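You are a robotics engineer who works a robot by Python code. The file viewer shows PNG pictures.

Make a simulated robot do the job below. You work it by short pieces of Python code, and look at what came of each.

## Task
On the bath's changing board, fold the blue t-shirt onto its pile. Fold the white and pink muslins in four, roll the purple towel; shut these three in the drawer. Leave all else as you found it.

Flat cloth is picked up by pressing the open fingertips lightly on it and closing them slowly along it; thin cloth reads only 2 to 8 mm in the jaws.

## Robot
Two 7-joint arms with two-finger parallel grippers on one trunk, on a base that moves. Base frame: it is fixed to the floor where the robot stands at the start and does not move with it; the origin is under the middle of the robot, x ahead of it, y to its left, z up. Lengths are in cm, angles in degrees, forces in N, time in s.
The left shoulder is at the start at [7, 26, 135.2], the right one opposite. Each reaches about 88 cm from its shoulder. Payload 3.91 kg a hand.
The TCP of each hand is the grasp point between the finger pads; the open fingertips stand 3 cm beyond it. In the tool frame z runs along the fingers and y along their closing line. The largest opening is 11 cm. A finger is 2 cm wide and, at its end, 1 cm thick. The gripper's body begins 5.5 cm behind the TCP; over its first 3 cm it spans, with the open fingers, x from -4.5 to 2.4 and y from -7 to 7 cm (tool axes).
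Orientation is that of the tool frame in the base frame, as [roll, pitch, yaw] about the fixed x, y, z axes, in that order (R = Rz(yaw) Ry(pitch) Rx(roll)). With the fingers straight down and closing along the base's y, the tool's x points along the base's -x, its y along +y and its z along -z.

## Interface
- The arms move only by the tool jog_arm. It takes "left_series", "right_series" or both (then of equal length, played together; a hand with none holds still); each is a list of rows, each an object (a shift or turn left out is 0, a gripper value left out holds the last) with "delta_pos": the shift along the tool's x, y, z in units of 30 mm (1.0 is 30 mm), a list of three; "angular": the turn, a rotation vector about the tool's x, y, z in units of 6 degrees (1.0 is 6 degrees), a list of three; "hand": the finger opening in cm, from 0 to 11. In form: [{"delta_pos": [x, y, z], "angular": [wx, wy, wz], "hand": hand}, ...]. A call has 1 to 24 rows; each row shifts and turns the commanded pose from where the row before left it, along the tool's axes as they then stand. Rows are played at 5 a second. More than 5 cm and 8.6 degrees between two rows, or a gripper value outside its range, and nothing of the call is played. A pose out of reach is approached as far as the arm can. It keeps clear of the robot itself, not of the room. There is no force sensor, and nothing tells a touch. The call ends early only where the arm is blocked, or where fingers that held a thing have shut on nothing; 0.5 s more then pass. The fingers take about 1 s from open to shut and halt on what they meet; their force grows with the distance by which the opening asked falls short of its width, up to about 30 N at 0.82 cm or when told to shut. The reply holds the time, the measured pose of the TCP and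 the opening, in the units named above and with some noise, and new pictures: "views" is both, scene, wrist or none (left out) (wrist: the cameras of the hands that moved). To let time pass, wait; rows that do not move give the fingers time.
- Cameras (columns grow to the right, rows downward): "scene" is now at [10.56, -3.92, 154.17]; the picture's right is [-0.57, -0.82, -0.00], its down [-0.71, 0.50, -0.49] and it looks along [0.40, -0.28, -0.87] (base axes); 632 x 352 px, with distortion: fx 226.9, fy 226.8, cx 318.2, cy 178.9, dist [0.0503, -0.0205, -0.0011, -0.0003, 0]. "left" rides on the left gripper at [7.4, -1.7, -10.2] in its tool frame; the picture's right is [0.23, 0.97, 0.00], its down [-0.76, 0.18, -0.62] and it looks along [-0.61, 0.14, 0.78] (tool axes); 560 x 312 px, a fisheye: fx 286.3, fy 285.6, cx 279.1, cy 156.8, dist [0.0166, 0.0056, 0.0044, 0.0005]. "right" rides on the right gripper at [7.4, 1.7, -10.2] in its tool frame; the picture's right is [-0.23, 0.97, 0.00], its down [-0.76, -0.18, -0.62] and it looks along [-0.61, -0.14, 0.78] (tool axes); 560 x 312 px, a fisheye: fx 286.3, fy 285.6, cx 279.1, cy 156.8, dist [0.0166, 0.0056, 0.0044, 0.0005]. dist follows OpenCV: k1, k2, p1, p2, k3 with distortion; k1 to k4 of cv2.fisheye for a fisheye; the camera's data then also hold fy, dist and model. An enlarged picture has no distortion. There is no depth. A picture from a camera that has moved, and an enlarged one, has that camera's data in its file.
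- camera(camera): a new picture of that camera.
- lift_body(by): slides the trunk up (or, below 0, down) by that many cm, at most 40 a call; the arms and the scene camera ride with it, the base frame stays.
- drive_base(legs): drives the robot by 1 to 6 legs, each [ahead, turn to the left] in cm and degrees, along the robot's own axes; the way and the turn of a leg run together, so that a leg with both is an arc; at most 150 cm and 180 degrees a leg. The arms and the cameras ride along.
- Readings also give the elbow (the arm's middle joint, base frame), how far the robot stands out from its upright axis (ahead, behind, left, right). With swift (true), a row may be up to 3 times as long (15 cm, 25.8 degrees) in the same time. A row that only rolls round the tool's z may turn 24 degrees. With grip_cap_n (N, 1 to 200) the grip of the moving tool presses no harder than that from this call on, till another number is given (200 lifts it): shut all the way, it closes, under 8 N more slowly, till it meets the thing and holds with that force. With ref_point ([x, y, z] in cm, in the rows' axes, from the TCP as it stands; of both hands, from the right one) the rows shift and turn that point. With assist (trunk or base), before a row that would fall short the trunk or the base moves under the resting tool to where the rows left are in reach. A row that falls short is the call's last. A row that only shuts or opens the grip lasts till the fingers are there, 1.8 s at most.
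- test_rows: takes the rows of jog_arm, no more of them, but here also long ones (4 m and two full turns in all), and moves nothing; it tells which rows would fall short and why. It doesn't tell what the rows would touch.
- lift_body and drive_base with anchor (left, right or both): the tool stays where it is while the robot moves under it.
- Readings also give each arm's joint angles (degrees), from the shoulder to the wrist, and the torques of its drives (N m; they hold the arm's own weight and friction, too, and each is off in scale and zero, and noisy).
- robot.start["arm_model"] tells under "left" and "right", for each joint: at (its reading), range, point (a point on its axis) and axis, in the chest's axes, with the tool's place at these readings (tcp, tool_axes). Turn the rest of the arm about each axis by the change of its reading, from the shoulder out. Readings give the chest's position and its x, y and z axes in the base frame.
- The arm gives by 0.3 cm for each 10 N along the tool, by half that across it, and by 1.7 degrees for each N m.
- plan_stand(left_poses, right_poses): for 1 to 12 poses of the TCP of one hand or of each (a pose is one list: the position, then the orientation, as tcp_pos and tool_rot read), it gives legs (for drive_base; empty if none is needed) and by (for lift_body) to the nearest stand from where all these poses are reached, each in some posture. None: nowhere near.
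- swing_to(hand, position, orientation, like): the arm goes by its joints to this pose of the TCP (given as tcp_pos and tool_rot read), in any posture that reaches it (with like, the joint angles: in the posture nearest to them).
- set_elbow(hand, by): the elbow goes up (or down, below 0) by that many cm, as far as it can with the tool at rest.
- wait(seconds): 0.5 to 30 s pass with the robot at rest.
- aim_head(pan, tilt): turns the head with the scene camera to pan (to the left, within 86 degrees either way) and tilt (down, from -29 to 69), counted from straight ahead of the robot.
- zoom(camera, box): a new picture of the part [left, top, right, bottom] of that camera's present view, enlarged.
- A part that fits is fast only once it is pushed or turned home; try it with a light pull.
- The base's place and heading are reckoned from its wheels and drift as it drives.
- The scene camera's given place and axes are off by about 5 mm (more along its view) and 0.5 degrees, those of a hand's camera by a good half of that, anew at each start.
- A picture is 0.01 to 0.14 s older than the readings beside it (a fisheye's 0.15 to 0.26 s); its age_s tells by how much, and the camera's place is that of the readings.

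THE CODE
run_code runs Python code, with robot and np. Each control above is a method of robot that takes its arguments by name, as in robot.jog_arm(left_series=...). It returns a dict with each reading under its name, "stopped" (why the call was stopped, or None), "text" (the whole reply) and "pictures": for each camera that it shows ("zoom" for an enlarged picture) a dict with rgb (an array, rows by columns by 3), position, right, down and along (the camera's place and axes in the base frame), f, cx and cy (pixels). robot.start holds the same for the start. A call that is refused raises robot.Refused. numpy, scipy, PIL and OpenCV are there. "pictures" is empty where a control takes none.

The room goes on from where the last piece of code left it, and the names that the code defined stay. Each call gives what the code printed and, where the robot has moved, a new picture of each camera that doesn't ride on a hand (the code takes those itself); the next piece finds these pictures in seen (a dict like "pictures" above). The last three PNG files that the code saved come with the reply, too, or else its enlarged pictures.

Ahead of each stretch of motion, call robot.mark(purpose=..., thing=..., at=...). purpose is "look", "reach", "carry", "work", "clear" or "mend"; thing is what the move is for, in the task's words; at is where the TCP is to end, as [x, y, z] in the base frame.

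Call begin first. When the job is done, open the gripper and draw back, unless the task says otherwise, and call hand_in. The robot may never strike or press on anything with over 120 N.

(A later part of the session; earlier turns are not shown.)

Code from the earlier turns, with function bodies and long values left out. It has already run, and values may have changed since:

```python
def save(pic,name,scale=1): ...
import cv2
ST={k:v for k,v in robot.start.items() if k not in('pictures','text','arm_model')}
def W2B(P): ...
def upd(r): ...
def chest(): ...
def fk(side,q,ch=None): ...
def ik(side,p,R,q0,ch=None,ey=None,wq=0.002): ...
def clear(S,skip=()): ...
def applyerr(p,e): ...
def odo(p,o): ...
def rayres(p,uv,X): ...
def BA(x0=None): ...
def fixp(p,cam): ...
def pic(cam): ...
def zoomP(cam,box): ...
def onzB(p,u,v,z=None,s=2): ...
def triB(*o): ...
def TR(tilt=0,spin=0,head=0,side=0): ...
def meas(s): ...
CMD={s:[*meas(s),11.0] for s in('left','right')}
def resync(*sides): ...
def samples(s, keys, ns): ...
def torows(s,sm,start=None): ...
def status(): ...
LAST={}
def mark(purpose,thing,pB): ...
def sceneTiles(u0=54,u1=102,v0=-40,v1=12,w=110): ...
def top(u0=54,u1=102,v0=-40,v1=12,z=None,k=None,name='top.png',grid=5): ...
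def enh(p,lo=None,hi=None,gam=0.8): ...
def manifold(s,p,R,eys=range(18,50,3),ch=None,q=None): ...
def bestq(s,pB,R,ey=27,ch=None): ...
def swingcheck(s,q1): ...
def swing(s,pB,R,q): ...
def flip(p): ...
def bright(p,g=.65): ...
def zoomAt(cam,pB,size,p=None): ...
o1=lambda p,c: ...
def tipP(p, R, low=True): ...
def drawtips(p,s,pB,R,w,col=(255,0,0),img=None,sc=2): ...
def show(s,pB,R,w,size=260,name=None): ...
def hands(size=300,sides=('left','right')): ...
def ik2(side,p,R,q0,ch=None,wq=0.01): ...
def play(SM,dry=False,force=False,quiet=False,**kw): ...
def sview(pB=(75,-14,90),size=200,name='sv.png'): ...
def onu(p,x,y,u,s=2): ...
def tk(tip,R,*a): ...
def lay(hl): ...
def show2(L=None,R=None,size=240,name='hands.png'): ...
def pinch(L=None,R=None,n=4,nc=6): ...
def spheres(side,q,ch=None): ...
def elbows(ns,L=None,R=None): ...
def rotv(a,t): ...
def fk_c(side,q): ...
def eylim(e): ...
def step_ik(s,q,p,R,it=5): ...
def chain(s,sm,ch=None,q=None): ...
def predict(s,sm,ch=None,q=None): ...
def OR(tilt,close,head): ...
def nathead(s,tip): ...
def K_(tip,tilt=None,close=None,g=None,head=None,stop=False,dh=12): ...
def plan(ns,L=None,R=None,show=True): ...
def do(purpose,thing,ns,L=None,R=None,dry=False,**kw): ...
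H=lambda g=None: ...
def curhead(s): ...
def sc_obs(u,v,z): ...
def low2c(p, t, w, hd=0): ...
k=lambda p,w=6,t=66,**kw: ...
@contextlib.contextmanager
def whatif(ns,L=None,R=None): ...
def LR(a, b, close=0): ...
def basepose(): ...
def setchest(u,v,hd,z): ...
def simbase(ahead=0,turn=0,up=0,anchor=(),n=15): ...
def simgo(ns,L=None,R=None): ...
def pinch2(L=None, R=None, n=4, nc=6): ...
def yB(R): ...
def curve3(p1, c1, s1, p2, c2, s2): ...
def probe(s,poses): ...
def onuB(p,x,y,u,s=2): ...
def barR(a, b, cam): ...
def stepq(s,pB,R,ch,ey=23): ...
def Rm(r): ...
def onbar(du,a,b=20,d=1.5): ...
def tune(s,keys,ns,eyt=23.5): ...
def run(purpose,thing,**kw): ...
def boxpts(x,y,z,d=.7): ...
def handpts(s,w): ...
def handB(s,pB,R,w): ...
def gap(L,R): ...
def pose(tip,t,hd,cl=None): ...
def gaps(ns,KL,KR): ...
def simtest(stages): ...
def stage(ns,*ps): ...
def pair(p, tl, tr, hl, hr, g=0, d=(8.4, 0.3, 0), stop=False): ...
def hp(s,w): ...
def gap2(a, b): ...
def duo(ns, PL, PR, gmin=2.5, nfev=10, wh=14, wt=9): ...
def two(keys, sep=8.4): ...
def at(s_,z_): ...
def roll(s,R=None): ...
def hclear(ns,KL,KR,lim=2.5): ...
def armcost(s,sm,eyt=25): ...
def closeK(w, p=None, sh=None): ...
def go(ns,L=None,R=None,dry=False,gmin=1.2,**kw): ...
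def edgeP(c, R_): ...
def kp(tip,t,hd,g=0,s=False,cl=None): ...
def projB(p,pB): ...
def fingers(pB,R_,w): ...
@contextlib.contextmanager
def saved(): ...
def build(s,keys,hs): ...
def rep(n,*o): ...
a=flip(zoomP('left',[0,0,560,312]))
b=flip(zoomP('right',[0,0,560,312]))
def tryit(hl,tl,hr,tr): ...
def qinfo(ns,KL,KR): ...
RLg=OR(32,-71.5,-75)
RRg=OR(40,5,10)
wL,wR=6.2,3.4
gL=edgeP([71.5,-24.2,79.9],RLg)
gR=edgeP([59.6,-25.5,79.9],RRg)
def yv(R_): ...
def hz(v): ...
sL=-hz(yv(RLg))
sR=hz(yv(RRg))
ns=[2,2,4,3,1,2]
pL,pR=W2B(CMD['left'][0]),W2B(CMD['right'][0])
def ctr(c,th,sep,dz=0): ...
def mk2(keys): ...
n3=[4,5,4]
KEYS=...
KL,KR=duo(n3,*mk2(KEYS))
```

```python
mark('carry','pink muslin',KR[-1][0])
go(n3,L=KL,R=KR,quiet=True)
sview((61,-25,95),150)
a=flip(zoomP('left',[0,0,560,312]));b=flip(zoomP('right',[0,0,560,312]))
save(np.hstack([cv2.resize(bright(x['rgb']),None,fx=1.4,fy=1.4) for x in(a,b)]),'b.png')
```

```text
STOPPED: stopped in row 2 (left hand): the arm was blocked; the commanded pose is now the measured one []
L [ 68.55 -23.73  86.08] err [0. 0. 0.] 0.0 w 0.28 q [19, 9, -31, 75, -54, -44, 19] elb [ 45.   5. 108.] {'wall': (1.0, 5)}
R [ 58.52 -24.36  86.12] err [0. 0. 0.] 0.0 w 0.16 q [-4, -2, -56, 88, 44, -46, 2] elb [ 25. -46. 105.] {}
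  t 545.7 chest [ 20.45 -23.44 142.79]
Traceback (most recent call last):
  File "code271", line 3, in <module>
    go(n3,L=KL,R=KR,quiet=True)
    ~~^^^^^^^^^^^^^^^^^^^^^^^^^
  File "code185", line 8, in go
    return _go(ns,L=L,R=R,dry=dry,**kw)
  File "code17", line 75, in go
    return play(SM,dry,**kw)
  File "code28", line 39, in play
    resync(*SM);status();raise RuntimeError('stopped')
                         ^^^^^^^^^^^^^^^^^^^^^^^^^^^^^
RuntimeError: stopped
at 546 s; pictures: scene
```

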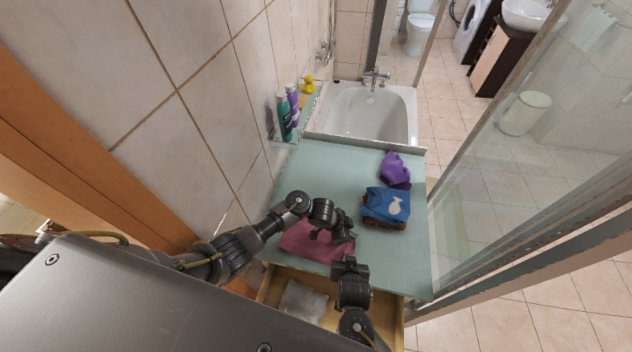

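```python
print(LAST['r']['text'])
c,C=chest();print('elbow in chest',C.T@(np.array(ST['left_elbow'])-c))
sview((45,8,108),170)
hands(280)
```

```text
time_s: 545.7
left_tcp_pos: [59.21, -41.91, 86.08]
left_tool_rot: [-178.1, 31.7, 93.6]
left_width: 0.28
left_joint angles: [19.3, 8.9, -30.8, 75.0, -53.8, -43.9, 18.6]
left_joint torques: [10.94, -1.01, 2.26, 7.82, 0.4, 0.72, -0.17]
left_elbow: [44.5, -8.0, 108.2]
right_tcp_pos: [49.4, -39.72, 86.12]
right_tool_rot: [175.7, 39.8, 167.3]
right_width: 0.16
right_joint angles: [-3.9, -2.4, -56.4, 88.4, 43.5, -45.6, 1.8]
right_joint torques: [3.78, -7.21, 0.3, 8.71, 0.01, 0.88, 0.1]
right_elbow: [10.8, -50.8, 105.1]
left joints allow a turn about the tool's z of: [260.0, -100.0]
right joints allow a turn about the tool's z of: [30.0, -360.0]
trunk travel left (down, up): [-93.8, 0.2]
robot x, y, heading: [12.98, -28.25, -21.4]
stands out: [53.0, 28.0, 38.0, 33.0]
chest position: [13.1, -28.22, 142.79]
chest axes: [[0.9314, -0.364, -0.0004], [0.364, 0.9314, -0.0002], [0.0004, 0.0, 1.0]]
head pan, tilt: [18.0, 52.0]
stopped in row 2 (left hand): the arm was blocked; the commanded pose is now the measured one
elbow in chest [ 21.9   30.27 -34.58]
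at 546 s; pictures: sv.png, hands.png
```

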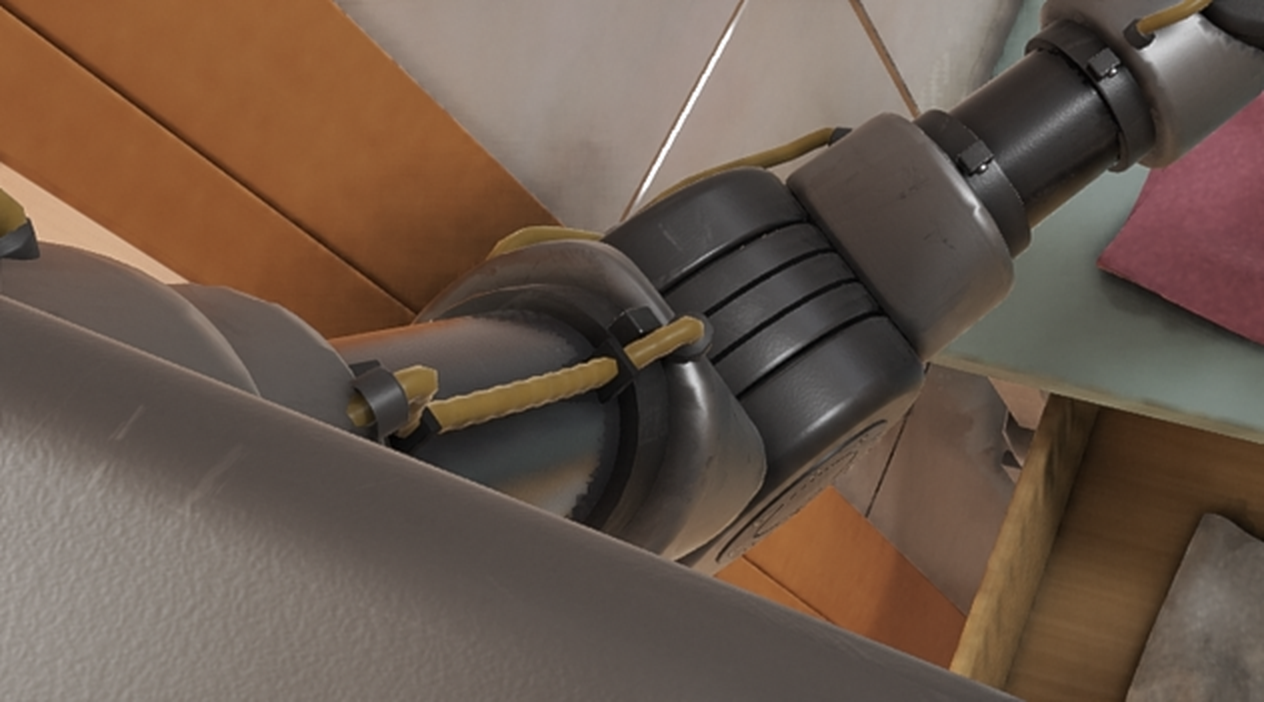

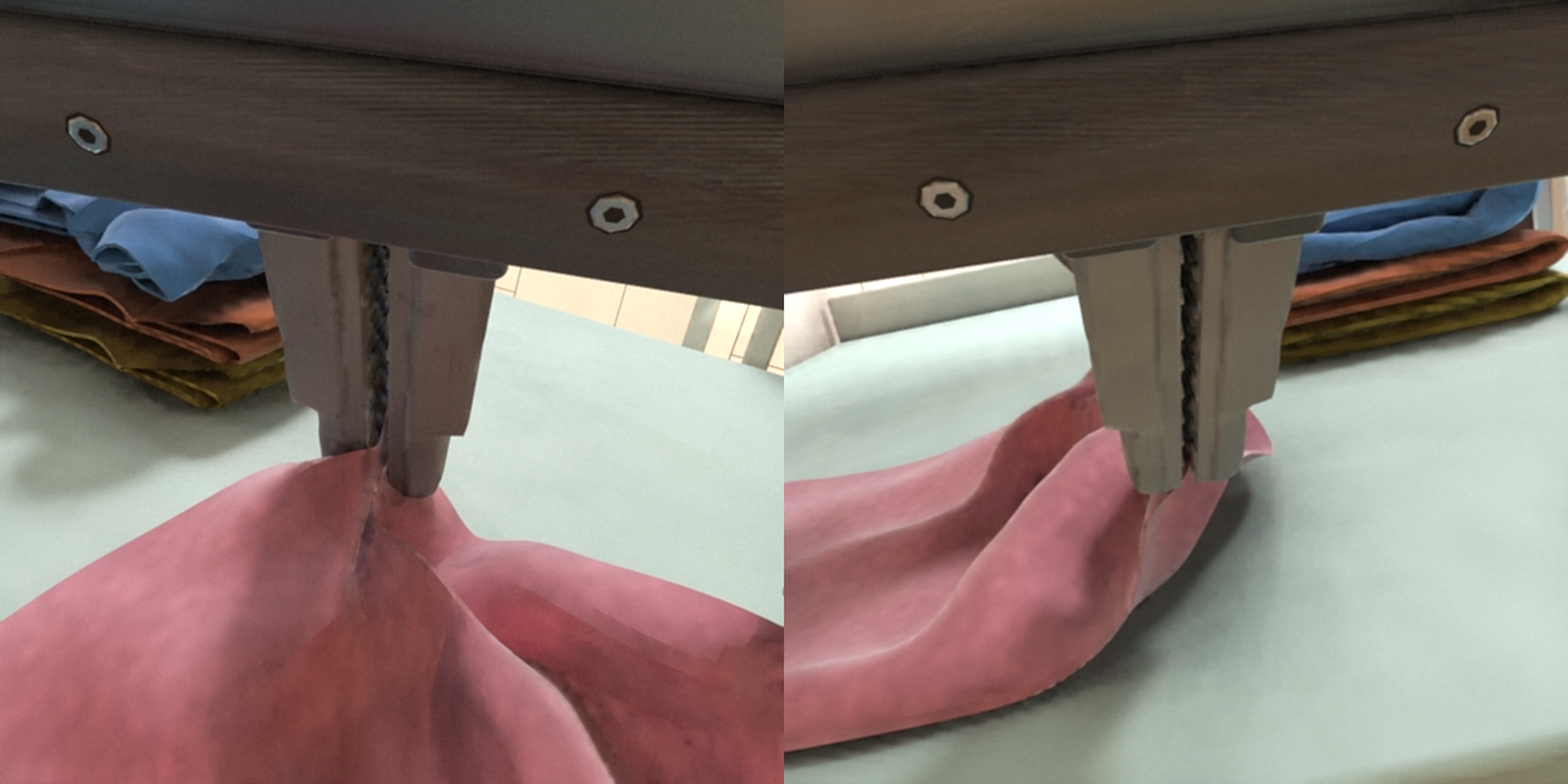

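```python
CMD['left'][2]=0;CMD['right'][2]=0
def elbpath(ns,K,s='left'):
    Q,_,_=predict(s,samples(s,K,ns))
    print(' elb',[W2B(fk(s,q)[2][3]).round(0).astype(int).tolist() for q in Q[::2]],'clear',[clear(spheres(s,q)[:13])['wall' if s=='left' else 'post'][0] for q in Q])
KEYS=[((64,-23,90),12,9.2,42,-62,44,20,1),((62,-23,102),50,9.4,60,-48,60,30,1),((61,-26,110),88,9.6,72,-38,70,36,1,True,.8)]
KL,KR=duo(n3,*mk2(KEYS));qinfo(n3,KL,KR);elbpath(n3,KL)
```

```text
tl,hl,tr,hr [[44, -38, 52, 22], [58, -33, 60, 22], [72, -27, 66, 23]]
left ey [31, 32, 33, 35, 34, 28, 25] J5 [-49, -23, -9, -3, 5, 16, 18] {'wall': (-0.3, 5)} 0.01
right ey [23, 28, 29, 30, 29, 31, 33] J5 [42, 37, 39, 44, 49, 49, 48] {} 0.0
 gap [2.2, 1.9, 2.0, 3.1, 3.2, 2.8]
   left J6 [-46, -53, -54, -54, -53, -49, -44] J4 [82, 99, 109, 119, 128, 135, 139]
   right J6 [-45, -43, -42, -45, -48, -51, -54] J4 [92, 100, 108, 117, 126, 134, 138]
 elb [[42, 6, 107], [36, 7, 106], [32, 9, 106], [30, 10, 106], [27, 10, 106], [21, 5, 106], [17, 2, 107]] clear [0.1, -0.3, 1.1, 2.4, 3.3, 3.2, 3.5, 4.4, 6.0, 9.0, 9.0, 9.0, 9.0]
at 546 s; pictures: none, as the robot has not moved
```

```python
def setey(s,ey):
    q,e=ik(s,CMD[s][0],CMD[s][1],np.array(ST[s+'_joint angles'],float),None,ey=ey,wq=0.003);ST[s+'_joint angles']=q.tolist();return q.round(),round(e,2),W2B(fk(s,q)[2][3]).round(1)
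for tn in(0,-7):
  with saved():
    print(setey('left',24.5))
    if tn: simbase(turn=tn,anchor=('left','right'))
    K2=[((64,-23,90),12,9.2,42,-56,44,22,0),((62,-23,102),50,9.4,60,-42,60,28,0),((61,-26,110),88,9.6,72,-36,70,30,0,True,.8)]
    KL,KR=duo(n3,*mk2(K2));qinfo(n3,KL,KR);elbpath(n3,KL)
```

```text
(array([ 13.,  -1., -12.,  74., -56., -55.,   2.]), 0.0, array([ 41.4,  -0.2, 106.7]))
tl,hl,tr,hr []
left ey [25, 26, 25, 25, 23, 20, 20] J5 [-57, -57, -57, -56, -54, -48, -35] {} 0.0
right ey [23, 26, 28, 31, 33, 37, 40] J5 [43, 40, 40, 40, 38, 34, 31] {} 0.0
 gap [2.9, 3.5, 4.2, 5.6, 5.6, 5.6]
   left J6 [-55, -55, -54, -51, -49, -46, -45] J4 [79, 92, 104, 116, 126, 135, 139]
   right J6 [-47, -52, -54, -52, -50, -49, -48] J4 [92, 101, 110, 119, 127, 134, 137]
 elb [[40, 0, 106], [36, 1, 105], [32, 1, 105], [28, 1, 105], [24, 0, 105], [20, -4, 107], [17, -3, 108]] clear [5.7, 5.7, 6.1, 7.0, 7.0, 7.1, 7.5, 7.2, 7.2, 8.0, 9.0, 9.0, 9.0]
(array([ 13.,  -1., -12.,  74., -56., -55.,   2.]), 0.0, array([ 41.4,  -0.2, 106.7]))
base [ 20.3 -23.5 -12.2 142.8] ikerr 0.0 {'left': [9, 3, -6, 81, -59, -55, 7], 'right': [-2, -5, -58, 84, 39, -45, 2]} {('left', 'board'): (3.4, 16), ('left', 'pile'): (2.1, 16), ('right', 'board'): (3.4, 17)}
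tl,hl,tr,hr []
left ey [28, 28, 27, 26, 24, 20, 20] J5 [-59, -59, -58, -56, -53, -48, -34] {} 0.0
right ey [21, 24, 26, 29, 32, 35, 38] J5 [38, 33, 32, 30, 26, 21, 17] {} 0.0
 gap [2.9, 3.5, 4.2, 5.6, 5.6, 5.6]
   left J6 [-55, -54, -52, -49, -46, -44, -42] J4 [86, 98, 109, 121, 130, 139, 143]
   right J6 [-47, -52, -55, -54, -52, -51, -49] J4 [88, 97, 106, 116, 123, 130, 133]
 elb [[40, 1, 106], [36, 1, 105], [33, 2, 105], [28, 2, 105], [24, 1, 106], [19, -3, 107], [16, -2, 109]] clear [5.2, 5.0, 5.3, 6.1, 6.3, 6.4, 7.0, 7.0, 7.1, 7.8, 8.1, 8.1, 8.1]
at 546 s; pictures: none, as the robot has not moved
```

```python
def armcost(s,sm,eyt=27):
    c,C=chest();Q,Es,EL=chain(s,sm);ey=np.abs(EL[:,1]);lim=np.array([eylim(e) for e in EL]);dq=np.abs(np.diff(Q,axis=0)).max(1)
    cl=[]
    for q in Q[1::2]:
        o=clear(spheres(s,q)[:13],skip=('rail','dfloor','bath'));cl.append(min(v[0] for v in o.values()))
    return np.concatenate([np.maximum(0,ey-eyt)/12,np.maximum(0,lim+3.6-ey)/.8,np.maximum(0,np.abs(Q[:,4])-62)/8,np.maximum(0,Q[:,3]-139)/3,np.maximum(0,np.abs(Q[:,5])-78)/3,Es*10,np.maximum(0,dq-9)/4,np.maximum(0,4-np.array(cl))*1.5])
with saved():
    print(setey('left',24.5))
    KEYS=[((64.5,-22.5,90),12,9.2,44,-54,44,20,1),((64,-22,102),50,9.4,60,-38,60,26,1),((63,-25,109),88,9.6,72,-28,68,30,1,True,.8)]
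    KL,KR=duo(n3,*mk2(KEYS),gmin=2.5);qinfo(n3,KL,KR);elbpath(n3,KL)
    KLa,KRa=KL,KR
    with whatif(n3,KL,KR):
        n4=[4,3,6,3,4]
        K4=[((53,-27,108),90,9.6,78,-30,74,34,1,False,.8),((51.5,-27.5,96),90,9.6,62,-32,60,36,1,False,.8),((37,-27.5,81),90,9.6,36,-36,34,40,1,False,.8),((44,-27.5,78),90,9.6,38,-38,38,36,1,False,.5),((50.5,-27.5,70.7),90,9.6,44,-42,44,30,0,True,.3)]
        KL,KR=duo(n4,*mk2(K4));qinfo(n4,KL,KR);elbpath(n4,KL);hclear(n4,KL,KR,3)
```

```text
(array([ 13.,  -1., -12.,  74., -56., -55.,   2.]), 0.0, array([ 41.4,  -0.2, 106.7]))
tl,hl,tr,hr [[44, -50, 45, 22], [60, -37, 59, 23], [71, -38, 65, 23]]
left ey [25, 25, 25, 24, 24, 24, 23] J5 [-55, -49, -44, -41, -41, -41, -41] {} 0.0
right ey [23, 26, 27, 28, 29, 30, 32] J5 [42, 38, 42, 47, 49, 49, 48] {} 0.0
 gap [2.6, 2.5, 3.0, 3.8, 4.0, 4.3]
   left J6 [-55, -55, -53, -52, -50, -47, -45] J4 [80, 94, 106, 117, 125, 133, 137]
   right J6 [-47, -51, -53, -51, -51, -52, -54] J4 [92, 101, 108, 116, 123, 130, 134]
 elb [[40, 0, 106], [34, 1, 105], [30, 1, 105], [27, 1, 105], [24, 0, 105], [22, 0, 106], [20, 0, 106]] clear [5.7, 5.9, 6.8, 7.4, 7.6, 8.1, 8.5, 8.4, 8.3, 8.2, 8.4, 8.7, 8.8]
tl,hl,tr,hr [[77, -25, 73, 25], [65, -40, 58, 27], [40, -40, 31, 33], [42, -44, 37, 32]]
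left ey [20, 20, 22, 28, 26, 24, 23, 24, 24, 24] J5 [-33, -3, -2, -8, -4, 2, 5, 0, -4, -6] {} 0.01
right ey [34, 39, 41, 42, 42, 41, 41, 40, 39, 36] J5 [48, 46, 45, 42, 40, 41, 38, 30, 24, 21] {'dfront': (2.5, 15), 'dright': (3.3, 15)} 0.0
 gap [3.9, 3.5, 4.8, 4.6, 3.5, 2.6, 2.6, 3.2, 3.3, 3.3]
   left J6 [-42, -24, -19, -24, -26, -27, -24, -27, -25, -17] J4 [138, 137, 133, 123, 117, 112, 106, 102, 94, 79]
   right J6 [-50, -35, -30, -36, -41, -46, -46, -41, -33, -20] J4 [136, 139, 136, 126, 120, 116, 110, 104, 95, 79]
 elb [[16, -3, 108], [6, -2, 113], [5, 0, 114], [10, 6, 111], [8, 4, 112], [4, 2, 114], [4, 1, 115], [8, 2, 112], [13, 2, 109], [17, 1, 107]] clear [9.0, 9.0, 9.0, 9.0, 9.0, 9.0, 9.0, 9.0, 9.0, 9.0, 9.0, 9.0, 9.0, 9.0, 9.0, 9.0, 9.0, 9.0, 9.0, 9.0]
 hand clear {('left', 'dfront'): (2.9, 17), ('right', 'dfront'): (1.5, 18), ('right', 'dright'): (2.0, 19)}
at 546 s; pictures: none, as the robot has not moved
```

```python
mark('mend','pink muslin',W2B(CMD['left'][0]))
r=upd(robot.set_elbow(hand='left',by=-1.5));print(r['stopped']);status()
c,C=chest();print('elbow in chest',C.T@(np.array(ST['left_elbow'])-c))
KL,KR=duo(n3,*mk2(KEYS),gmin=2.5);qinfo(n3,KL,KR);elbpath(n3,KL)
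go(n3,L=KL,R=KR,dry=True)
```

```text
None
L [ 68.6  -23.73  86.06] err [ 0.04 -0.01 -0.02] 0.1 w 0.28 q [15, 3, -19, 74, -56, -51, 8] elb [ 43.   2. 107.] {}
R [ 58.52 -24.39  86.12] err [-0.   -0.03  0.  ] 0.1 w 0.16 q [-4, -2, -56, 88, 43, -45, 2] elb [ 25. -46. 105.] {}
  t 546.9 chest [ 20.44 -23.42 142.84]
elbow in chest [ 19.86  26.97 -35.73]
tl,hl,tr,hr [[40, -46, 45, 22], [59, -34, 59, 22], [72, -32, 65, 23]]
left ey [27, 28, 28, 29, 28, 25, 23] J5 [-54, -43, -35, -28, -23, -18, -16] {} 0.01
right ey [23, 26, 27, 28, 29, 30, 32] J5 [42, 38, 42, 47, 49, 49, 48] {} 0.0
 gap [2.4, 2.3, 2.5, 3.3, 3.5, 3.4]
   left J6 [-52, -56, -57, -55, -52, -47, -44] J4 [80, 96, 107, 118, 126, 133, 136]
   right J6 [-47, -51, -52, -51, -50, -52, -54] J4 [92, 100, 108, 116, 123, 130, 134]
 elb [[41, 2, 106], [35, 3, 105], [32, 4, 105], [28, 5, 105], [25, 4, 105], [20, 2, 106], [18, 0, 107]] clear [3.6, 3.5, 4.2, 5.2, 5.7, 5.8, 6.3, 7.3, 7.9, 8.9, 9.0, 9.0, 9.0]
rows 13 max step 2.7 cm 7.9 deg
  left q [-23, -3, -14, 136, -16, -44, -2] ikerr 0.01 dq 8 maxJ5 54 elb [ 18.   0. 107.] {}
  right q [0, 13, -60, 134, 48, -54, -20] ikerr 0.00 dq 5 maxJ5 49 elb [ 26. -56. 105.] {}
  test: every row is in reach
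at 547 s; pictures: scene
```

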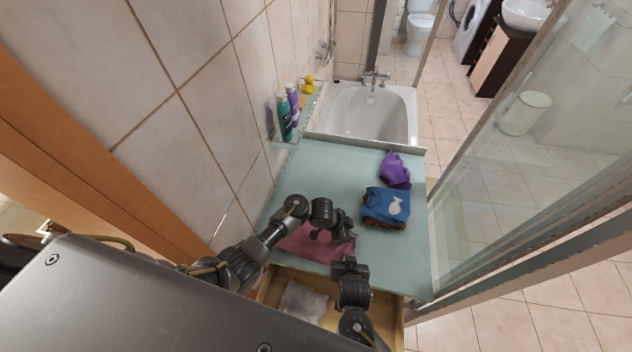

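```python
K2=[((64.5,-22.5,90),12,9.2,43,-51,45,22,0),((64,-22,102),50,9.4,60,-38,59,23,0),((63,-25,109),88,9.6,72,-34,65,24,0,True,.8)]
KL,KR=duo(n3,*mk2(K2));elbpath(n3,KL)
mark('carry','pink muslin',KR[-1][0])
go(n3,L=KL,R=KR,quiet=True)
sview((63,-25,95),150)
a=flip(zoomP('left',[0,0,560,312]));b=flip(zoomP('right',[0,0,560,312]))
save(np.hstack([cv2.resize(bright(x['rgb']),None,fx=1.4,fy=1.4) for x in(a,b)]),'b.png')
```

```text
tl,hl,tr,hr []
left ey [28, 28, 29, 29, 28, 24, 21] J5 [-54, -48, -44, -41, -37, -31, -29] {'wall': (3.0, 5)} 0.0
right ey [23, 26, 27, 28, 29, 31, 33] J5 [42, 38, 42, 46, 48, 47, 45] {} 0.0
 gap [2.7, 2.8, 3.4, 4.2, 4.1, 3.9]
 elb [[41, 2, 107], [36, 4, 105], [32, 4, 105], [29, 5, 105], [25, 4, 105], [21, 1, 106], [18, -2, 107]] clear [3.4, 3.0, 3.6, 4.6, 4.8, 4.9, 5.4, 6.2, 6.5, 7.7, 9.0, 9.0, 9.0]
L [ 60.89 -18.57 111.31] err [0.09 0.04 0.13] 0.6 w 0.28 q [-22, -7, -6, 136, -31, -44, 6] elb [ 18.  -2. 107.] {}
R [ 60.27 -30.91 110.72] err [-0.08 -0.01  0.04] 0.3 w 0.18 q [1, 15, -59, 134, 44, -55, -17] elb [ 26. -57. 106.] {}
  t 549.8 chest [ 20.42 -23.48 142.8 ]
at 551 s; pictures: scene, sv.png, b.png
```

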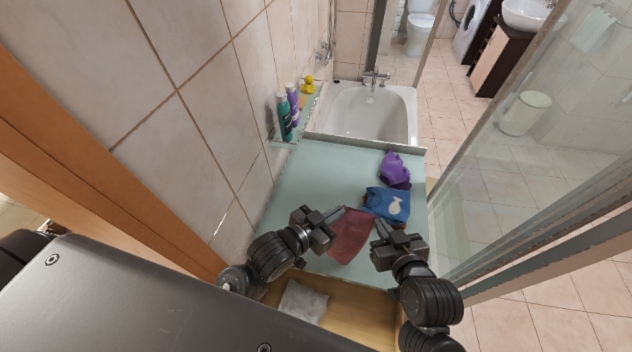

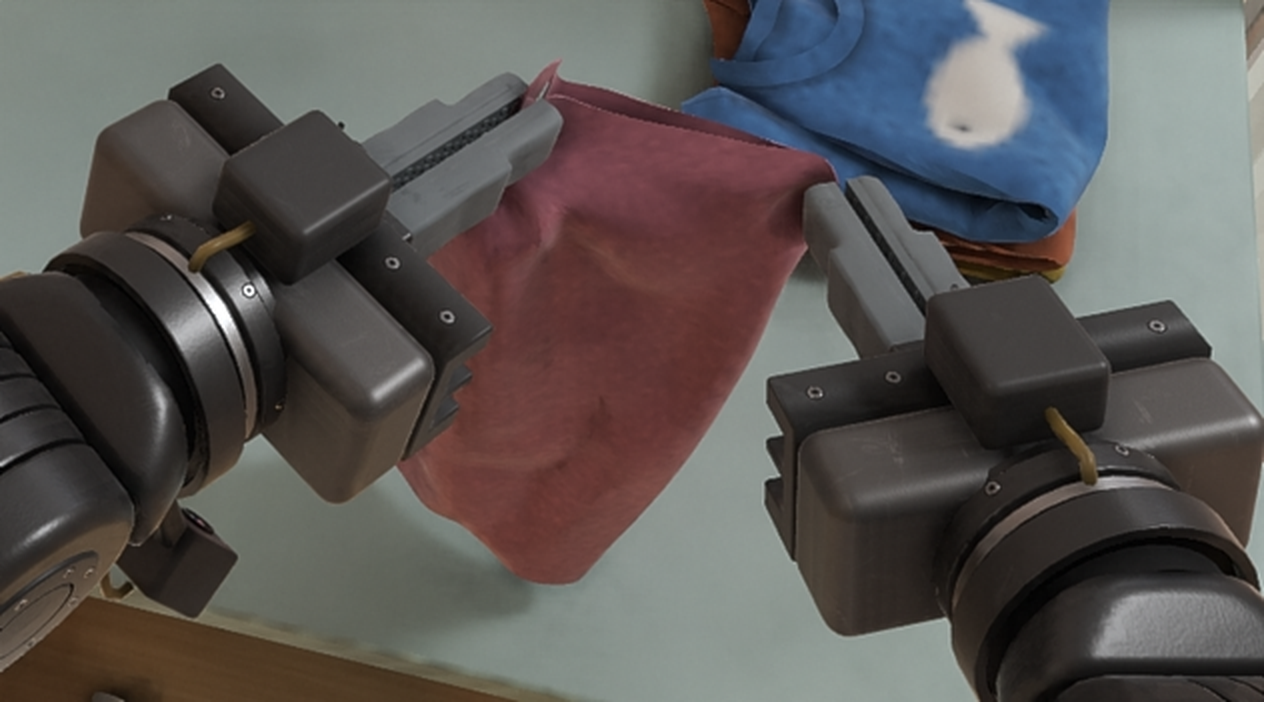

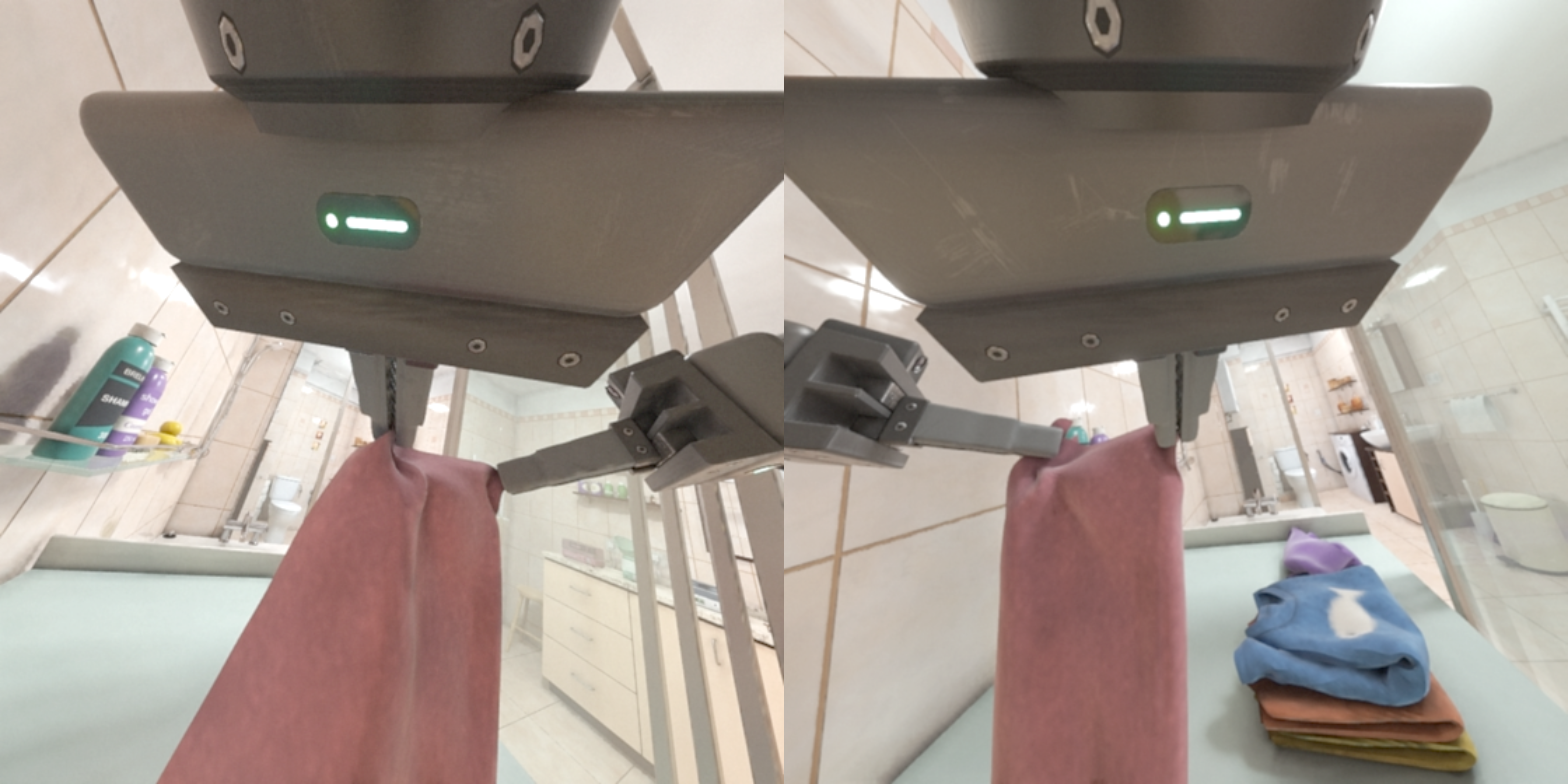

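```python
sv=LAST['sv']
for p1 in((580,578),(525,578),(455,520),(402,462)): print([onzB(sv,*p1,z,2).round(1).tolist() for z in(81,83,85)])
z=zoomAt('scene',[63,-22,84],64);LAST['sv']=z
save(cv2.resize(bright(z['rgb'],.7),None,fx=2,fy=2,interpolation=cv2.INTER_CUBIC),'a.png')
```

```text
[[59.1, -24.9, 81.0], [58.5, -24.8, 83.0], [57.9, -24.8, 85.0]]
[[58.6, -22.7, 81.0], [58.0, -22.7, 83.0], [57.4, -22.7, 85.0]]
[[60.3, -19.4, 81.0], [59.7, -19.5, 83.0], [59.0, -19.5, 85.0]]
[[62.3, -16.7, 81.0], [61.5, -16.9, 83.0], [60.8, -17.0, 85.0]]
at 551 s; pictures: a.png
```

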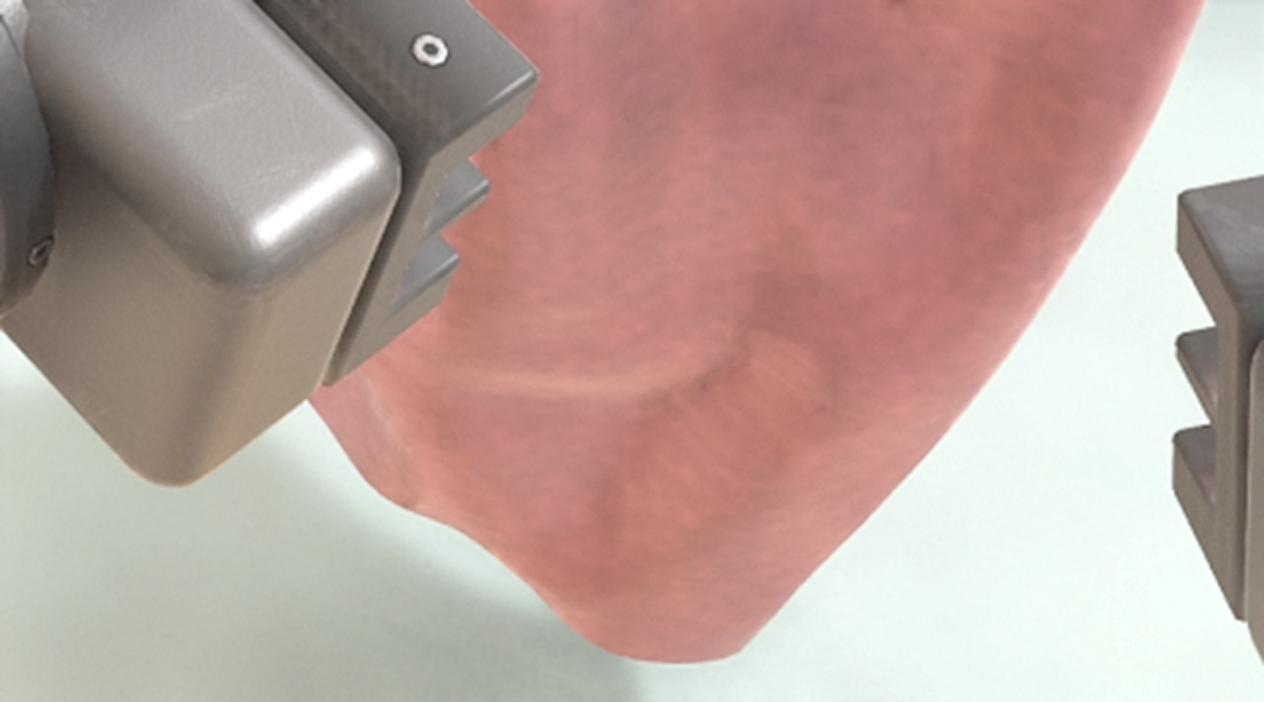

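```python
n4=[6,5]
K4=[((54.5,-27.6,107),90,9.6,76,-26,72,28,1,False,-.8),((53.5,-28.3,96),90,9.6,62,-34,58,30,1,True,-.8)]
KL,KR=duo(n4,*mk2(K4));qinfo(n4,KL,KR);elbpath(n4,KL);hclear(n4,KL,KR,3)
go(n4,L=KL,R=KR,dry=True)
```

```text
tl,hl,tr,hr [[72, -27, 68, 13], [65, -46, 54, 15]]
left ey [20, 20, 20, 21, 28, 32] J5 [-27, -9, 2, 1, -7, -13] {} 0.0
right ey [32, 29, 29, 31, 33, 33] J5 [47, 52, 54, 54, 53, 52] {} 0.01
 gap [3.4, 2.3, 1.8, 3.0, 4.5]
   left J6 [-43, -37, -30, -26, -26, -25] J4 [137, 137, 136, 133, 125, 120]
   right J6 [-53, -45, -36, -34, -38, -41] J4 [135, 138, 139, 138, 131, 127]
 elb [[16, -3, 108], [11, -3, 110], [7, -3, 112], [7, -1, 112], [12, 6, 110], [15, 9, 109]] clear [9.1, 9.1, 9.1, 9.1, 9.1, 9.1, 9.1, 9.1, 9.1, 9.1, 9.1]
 hand clear {}
rows 11 max step 3.0 cm 6.0 deg
  left q [-29, 11, -25, 120, -13, -25, -4] ikerr 0.00 dq 9 maxJ5 27 elb [ 15.   9. 109.] {}
  right q [-17, 15, -59, 127, 52, -41, -20] ikerr 0.01 dq 6 maxJ5 54 elb [ 15. -57. 107.] {}
  test: every row is in reach
at 551 s; pictures: scene
```

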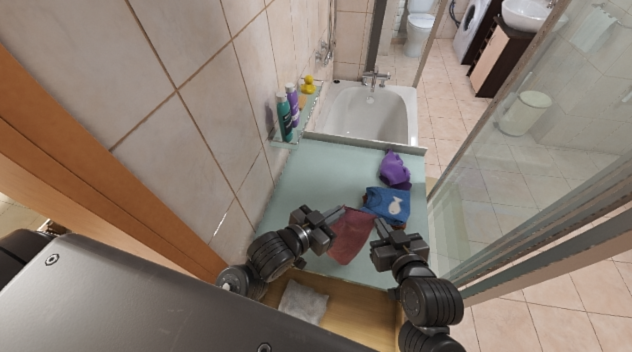

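```python
for tl,hl,tr,hr in((72,-46,70,26),(64,-44,70,26),(58,-40,66,24),(84,-44,70,26)):
    K4=[((54.5,-27.6,107),90,9.6,tl,hl,tr,hr,0,False,-.8),((53.5,-28.3,96),90,9.6,60,-42,56,26,0,True,-.8)]
    print(tl,hl);KL,KR=duo(n4,*mk2(K4))
with saved():
    print(setey('left',27))
    K4=[((54.5,-27.6,107),90,9.6,72,-32,70,24,0,False,-.8),((53.5,-28.3,96),90,9.6,60,-38,56,26,0,True,-.8)]
    KL,KR=duo(n4,*mk2(K4));elbpath(n4,KL)
```

```text
72 -46
tl,hl,tr,hr []
left ey [22, 24, 26, 24, 21, 20] J5 [-32, -35, -36, -35, -32, -28] {} 0.0
right ey [34, 36, 39, 41, 41, 42] J5 [44, 44, 43, 43, 41, 39] {} 0.0
 gap [5.2, 6.4, 7.0, 6.3, 5.2]
64 -44
tl,hl,tr,hr []
left ey [21, 23, 24, 22, 20, 20] J5 [-32, -34, -36, -36, -32, -28] {} 0.0
right ey [34, 36, 39, 41, 41, 42] J5 [44, 44, 43, 43, 41, 39] {} 0.0
 gap [4.9, 5.7, 6.0, 5.5, 5.1]
58 -40
tl,hl,tr,hr []
left ey [21, 20, 20, 20, 20, 21] J5 [-31, -32, -28, -27, -26, -26] {} 0.0
right ey [33, 34, 36, 38, 41, 42] J5 [45, 46, 47, 46, 42, 39] {} 0.0
 gap [4.3, 4.3, 4.4, 4.7, 4.9]
84 -44
tl,hl,tr,hr []
left ey [21, 23, 24, 24, 22, 20] J5 [-31, -33, -34, -34, -31, -28] {} 0.0
right ey [34, 36, 39, 41, 41, 42] J5 [44, 44, 43, 43, 41, 39] {} 0.0
 gap [5.3, 6.8, 7.5, 6.7, 5.3]
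(array([-20.,   2., -17., 136., -15., -44.,   3.]), 0.0, array([ 19.4,   3.4, 106.3]))
tl,hl,tr,hr []
left ey [26, 22, 20, 20, 22, 22] J5 [-14, -11, -10, -10, -11, -12] {} 0.0
right ey [33, 35, 38, 39, 41, 42] J5 [44, 45, 45, 44, 42, 39] {} 0.0
 gap [4.2, 4.2, 4.2, 4.3, 4.4]
 elb [[18, 2, 107], [12, 0, 109], [8, -2, 112], [7, -2, 112], [9, -1, 111], [10, 0, 110]] clear [9.1, 9.1, 9.1, 9.1, 9.1, 9.1, 9.1, 9.1, 9.1, 9.1, 9.1]
at 551 s; pictures: none, as the robot has not moved
```

```python
K4=[((54.5,-27.6,107),90,9.6,72,-46,70,19,0,False,-.8),((53.5,-28.3,96),90,9.6,62,-49,56,20,0,True,-.8)]
KL,KR=duo(n4,*mk2(K4));elbpath(n4,KL)
mark('carry','pink muslin',KR[-1][0])
go(n4,L=KL,R=KR,quiet=True)
sview((52,-28,76),120)
a=flip(zoomP('left',[0,0,560,312]));b=flip(zoomP('right',[0,0,560,312]))
save(np.hstack([cv2.resize(bright(x['rgb']),None,fx=1.4,fy=1.4) for x in(a,b)]),'b.png')
```

```text
tl,hl,tr,hr []
left ey [22, 23, 25, 25, 25, 24] J5 [-32, -34, -36, -36, -36, -35] {} 0.0
right ey [33, 33, 34, 36, 37, 38] J5 [45, 48, 49, 49, 47, 46] {} 0.0
 gap [4.7, 5.4, 5.9, 5.9, 5.6]
 elb [[17, -2, 107], [15, 1, 108], [13, 2, 109], [12, 3, 109], [12, 2, 109], [13, 2, 109]] clear [9.1, 9.1, 9.1, 9.1, 9.1, 9.1, 9.1, 9.1, 9.1, 9.1, 9.1]
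L [ 51.76 -21.65  98.01] err [-0.01 -0.15  0.21] 0.8 w 0.28 q [-31, -2, -9, 122, -35, -31, -4] elb [ 13.   2. 109.] {}
R [ 51.1 -34.   98.8] err [-0.07 -0.05 -0.02] 0.5 w 0.18 q [-13, 23, -63, 127, 46, -40, -10] elb [ 17. -62. 108.] {}
  t 554.1 chest [ 20.4  -23.47 142.77]
at 555 s; pictures: scene, sv.png, b.png
```

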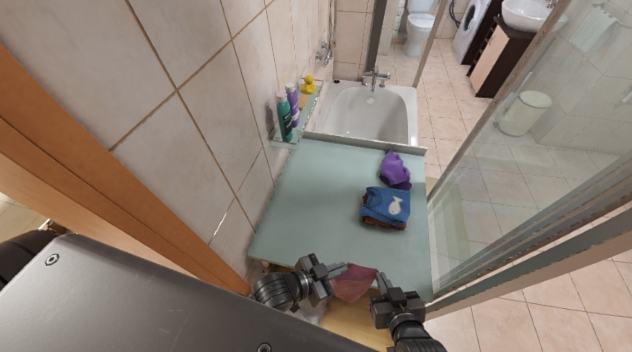

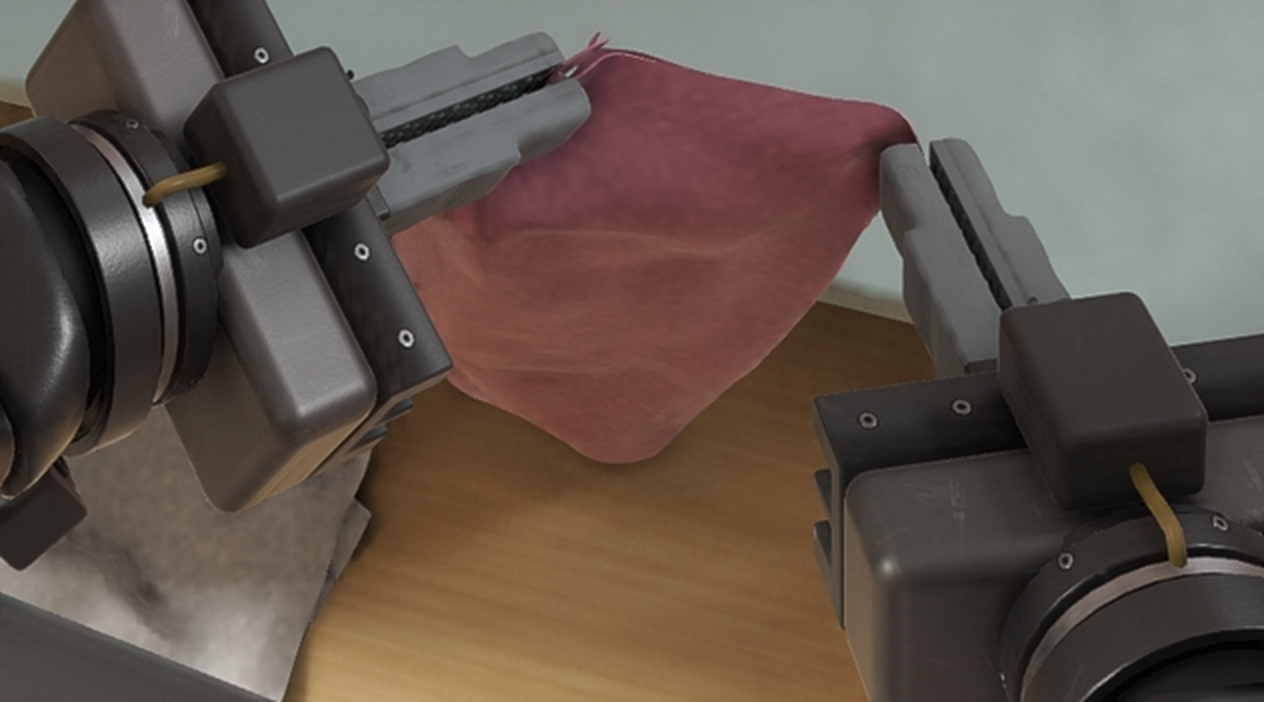

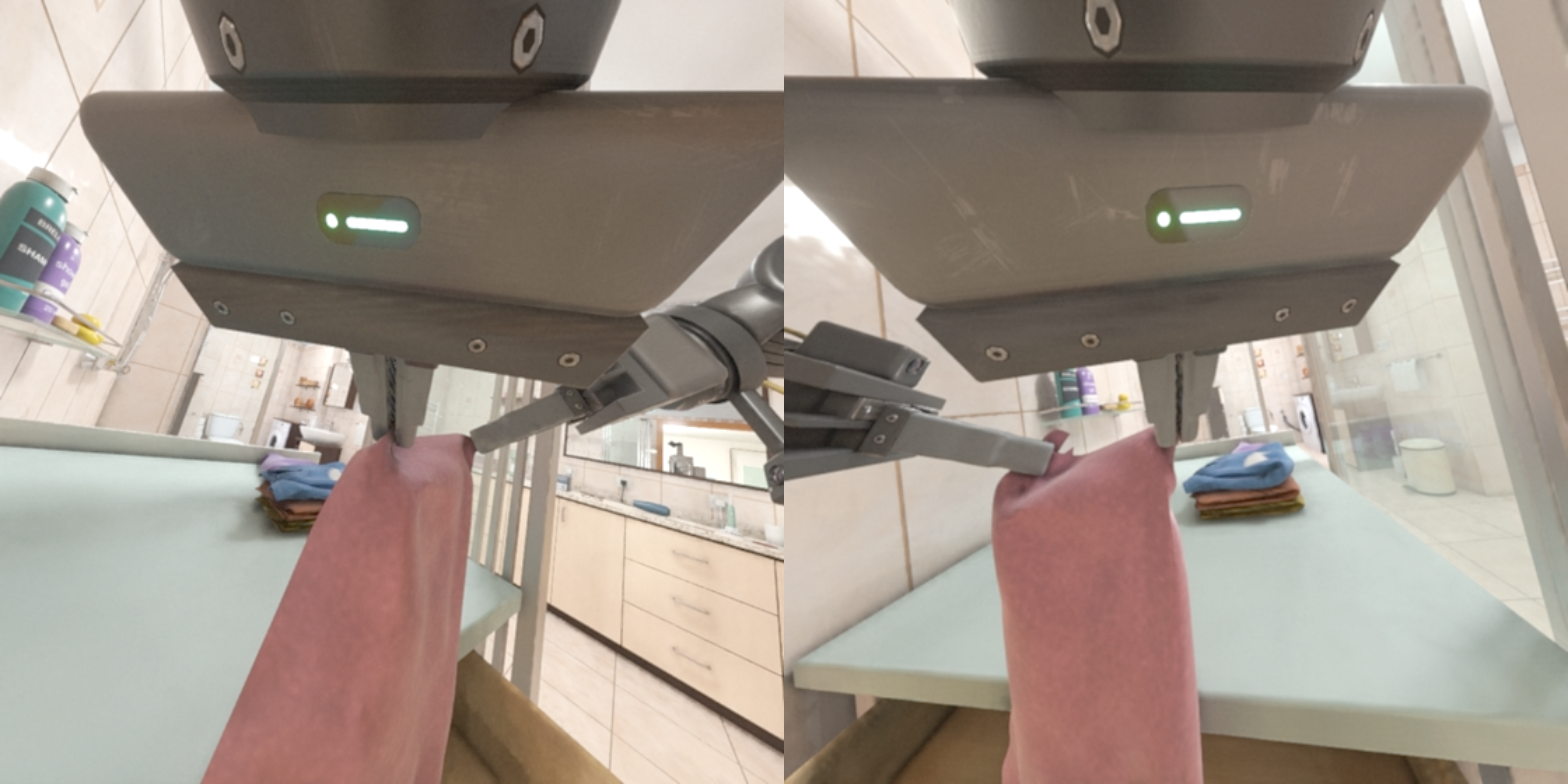

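```python
sv=LAST['sv']
for p1 in((660,455),(600,462),(520,415),(450,382),(700,410),(770,350)): print([onzB(sv,*p1,z,2).round(1).tolist() for z in(69,72,78)])
z=zoomAt('scene',[51,-27,70],54);LAST['sv']=z
save(cv2.resize(bright(z['rgb'],.7),None,fx=2,fy=2,interpolation=cv2.INTER_CUBIC),'a.png')
```

```text
[[50.7, -29.8, 69.0], [50.2, -29.5, 72.0], [49.0, -29.0, 78.0]]
[[50.0, -27.8, 69.0], [49.5, -27.6, 72.0], [48.4, -27.2, 78.0]]
[[50.9, -24.9, 69.0], [50.3, -24.8, 72.0], [49.1, -24.6, 78.0]]
[[51.3, -22.3, 69.0], [50.7, -22.3, 72.0], [49.6, -22.3, 78.0]]
[[52.4, -30.9, 69.0], [51.8, -30.6, 72.0], [50.6, -30.1, 78.0]]
[[54.9, -33.1, 69.0], [54.2, -32.7, 72.0], [52.8, -32.0, 78.0]]
at 555 s; pictures: a.png
```

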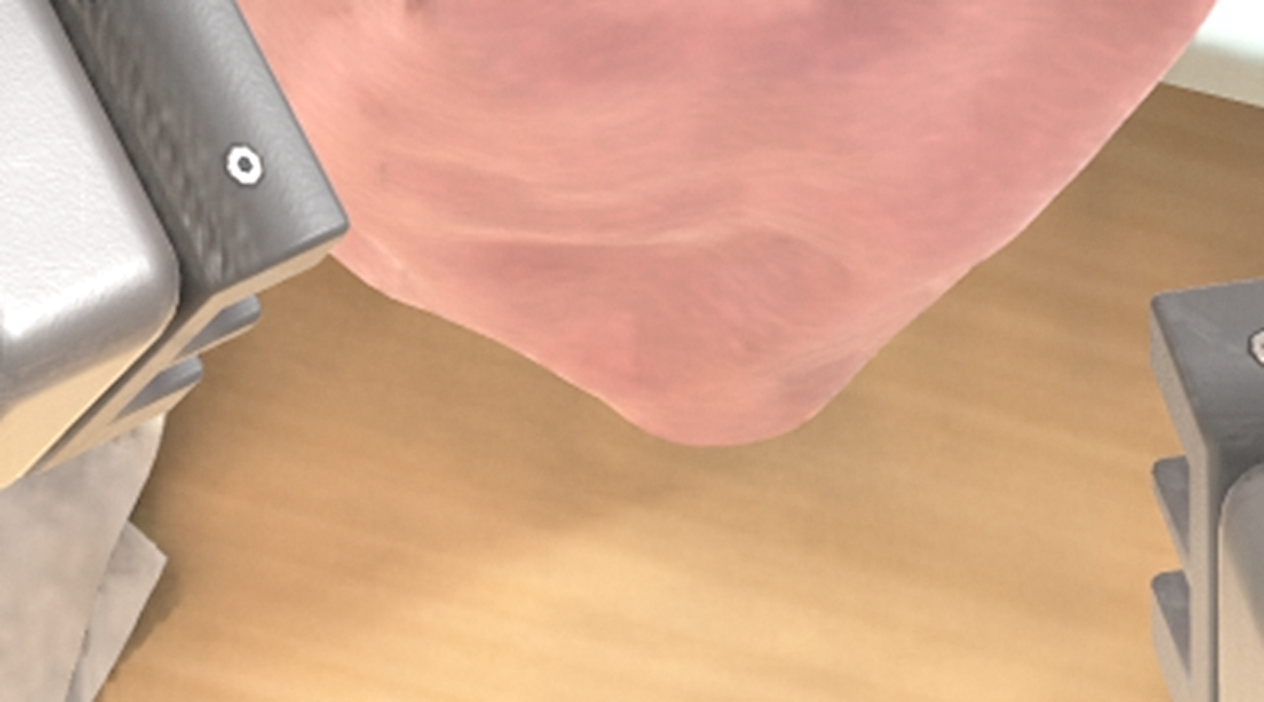

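```python
n5=[3,3,5]
K5=[((54.2,-31.8,95.2),90,9.1,60,-48,56,22,1,False,-1.0),((48,-31.8,92),90,9.1,52,-44,50,26,1,False,-.8),((37.5,-30.8,83),90,9.1,36,-40,34,34,1,True,-.5)]
KL,KR=duo(n5,*mk2(K5));qinfo(n5,KL,KR);elbpath(n5,KL);hclear(n5,KL,KR,3)
go(n5,L=KL,R=KR,dry=True)
```

```text
tl,hl,tr,hr [[61, -59, 52, 6], [55, -59, 44, 8], [45, -63, 29, 17]]
left ey [25, 26, 25, 24, 23, 23] J5 [-37, -42, -38, -33, -27, -24] {} 0.0
right ey [36, 32, 33, 34, 36, 37] J5 [51, 60, 61, 60, 56, 52] {} 0.0
 gap [5.0, 4.7, 4.5, 4.5, 4.5]
   left J6 [-33, -35, -37, -38, -35, -33] J4 [120, 117, 117, 116, 111, 107]
   right J6 [-41, -42, -42, -43, -46, -48] J4 [127, 126, 127, 125, 119, 116]
 elb [[14, 2, 108], [18, 3, 107], [15, 2, 108], [10, 1, 110], [7, 1, 112], [7, 1, 113]] clear [9.1, 9.1, 9.1, 9.1, 9.1, 9.1, 9.1, 9.1, 9.1, 9.1, 9.1]
 hand clear {}
rows 11 max step 3.5 cm 6.4 deg
  left q [-42, -3, -16, 107, -24, -33, -31] ikerr 0.00 dq 6 maxJ5 42 elb [  7.   1. 113.] {}
  right q [-26, 21, -63, 116, 52, -48, -11] ikerr 0.00 dq 6 maxJ5 61 elb [  9. -60. 110.] {}
  test: every row is in reach
at 555 s; pictures: scene
```

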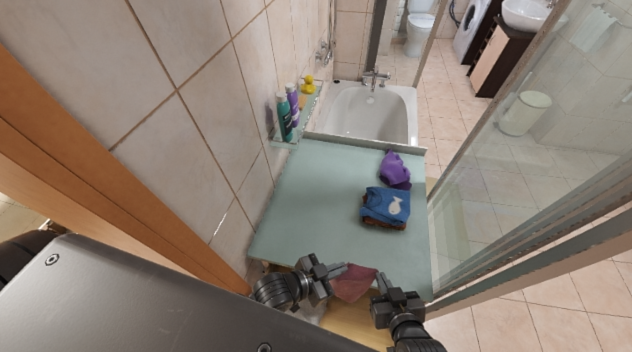

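```python
K5=[((54.2,-31.8,95.2),90,9.1,60,-53,56,20,0,False,-1.0),((48,-31.8,92),90,9.1,54,-54,48,22,0,False,-.8),((37.5,-30.8,83),90,9.1,44,-56,32,28,0,True,-.5)]
KL,KR=duo(n5,*mk2(K5));qinfo(n5,KL,KR);elbpath(n5,KL);elbpath(n5,KR,'right')
go(n5,L=KL,R=KR,dry=True)
```

```text
tl,hl,tr,hr []
left ey [24, 23, 22, 21, 20, 20] J5 [-35, -35, -32, -27, -21, -19] {} 0.0
right ey [39, 42, 42, 43, 42, 42] J5 [45, 42, 43, 44, 43, 41] {} 0.0
 gap [5.5, 5.4, 5.1, 4.8, 4.6]
   left J6 [-34, -37, -39, -38, -34, -31] J4 [121, 118, 118, 116, 111, 107]
   right J6 [-41, -40, -41, -43, -44, -45] J4 [127, 127, 127, 126, 120, 116]
 elb [[13, 1, 108], [15, 0, 108], [12, -1, 109], [8, -1, 112], [6, -2, 114], [5, -2, 114]] clear [9.1, 9.1, 9.1, 9.1, 9.1, 9.1, 9.1, 9.1, 9.1, 9.1, 9.1]
 elb [[17, -63, 108], [18, -65, 109], [16, -66, 109], [14, -66, 110], [12, -65, 110], [12, -65, 110]] clear [15.0, 13.6, 12.9, 13.5, 14.8, 16.2, 17.6, 19.3, 20.9, 21.8, 21.8]
rows 11 max step 3.5 cm 4.5 deg
  left q [-45, -8, -15, 107, -19, -31, -36] ikerr 0.00 dq 5 maxJ5 35 elb [  5.  -2. 114.] {}
  right q [-22, 30, -68, 116, 41, -45, -4] ikerr 0.00 dq 4 maxJ5 45 elb [ 12. -65. 110.] {}
  test: every row is in reach
at 555 s; pictures: scene
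```

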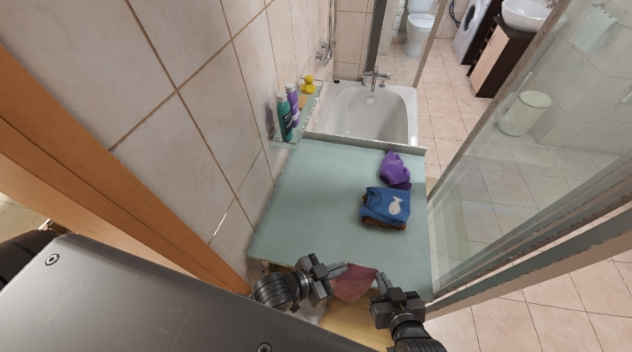

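```python
K5=[((54.0,-31.8,95.0),90,9.1,60,-54,56,18,0,False,-1.0),((48,-31.8,92),90,9.1,54,-54,48,22,0,False,-.8),((37.5,-30.8,83),90,9.1,44,-56,32,26,0,True,-.5)]
n5=[2,3,5]
with saved():
    simbase(turn=-7)
    print([W2B(CMD[s][0]+3*CMD[s][1][:,2]).round(1) for s in('left','right')])
    KL,KR=duo(n5,*mk2(K5));qinfo(n5,KL,KR);elbpath(n5,KL);elbpath(n5,KR,'right')
```

```text
base [ 20.3 -23.5 -12.2 142.8] ikerr 0 {} {}
[array([ 53.2, -27.7,  96.7]), array([ 51.9, -37.1,  97.2])]
tl,hl,tr,hr []
left ey [24, 23, 21, 20, 20] J5 [-34, -31, -27, -21, -16] {} 0.0
right ey [39, 41, 42, 42, 42] J5 [42, 36, 37, 37, 37] {} 0.0
 gap [5.4, 5.2, 5.0, 4.6, 4.4]
   left J6 [-33, -35, -35, -32, -28] J4 [121, 120, 120, 115, 109]
   right J6 [-42, -43, -46, -47, -48] J4 [125, 124, 125, 122, 117]
 elb [[16, 2, 109], [15, 1, 109], [11, 0, 112], [8, -1, 114], [6, 0, 115]] clear [8.1, 8.1, 8.1, 8.1, 8.1, 8.1, 8.1, 8.1, 8.1, 8.1]
 elb [[14, -62, 107], [15, -64, 108], [13, -65, 109], [11, -65, 109], [9, -64, 109]] clear [14.3, 13.5, 13.8, 14.9, 16.2, 17.6, 19.4, 21.1, 22.4, 22.9]
at 555 s; pictures: none, as the robot has not moved
```

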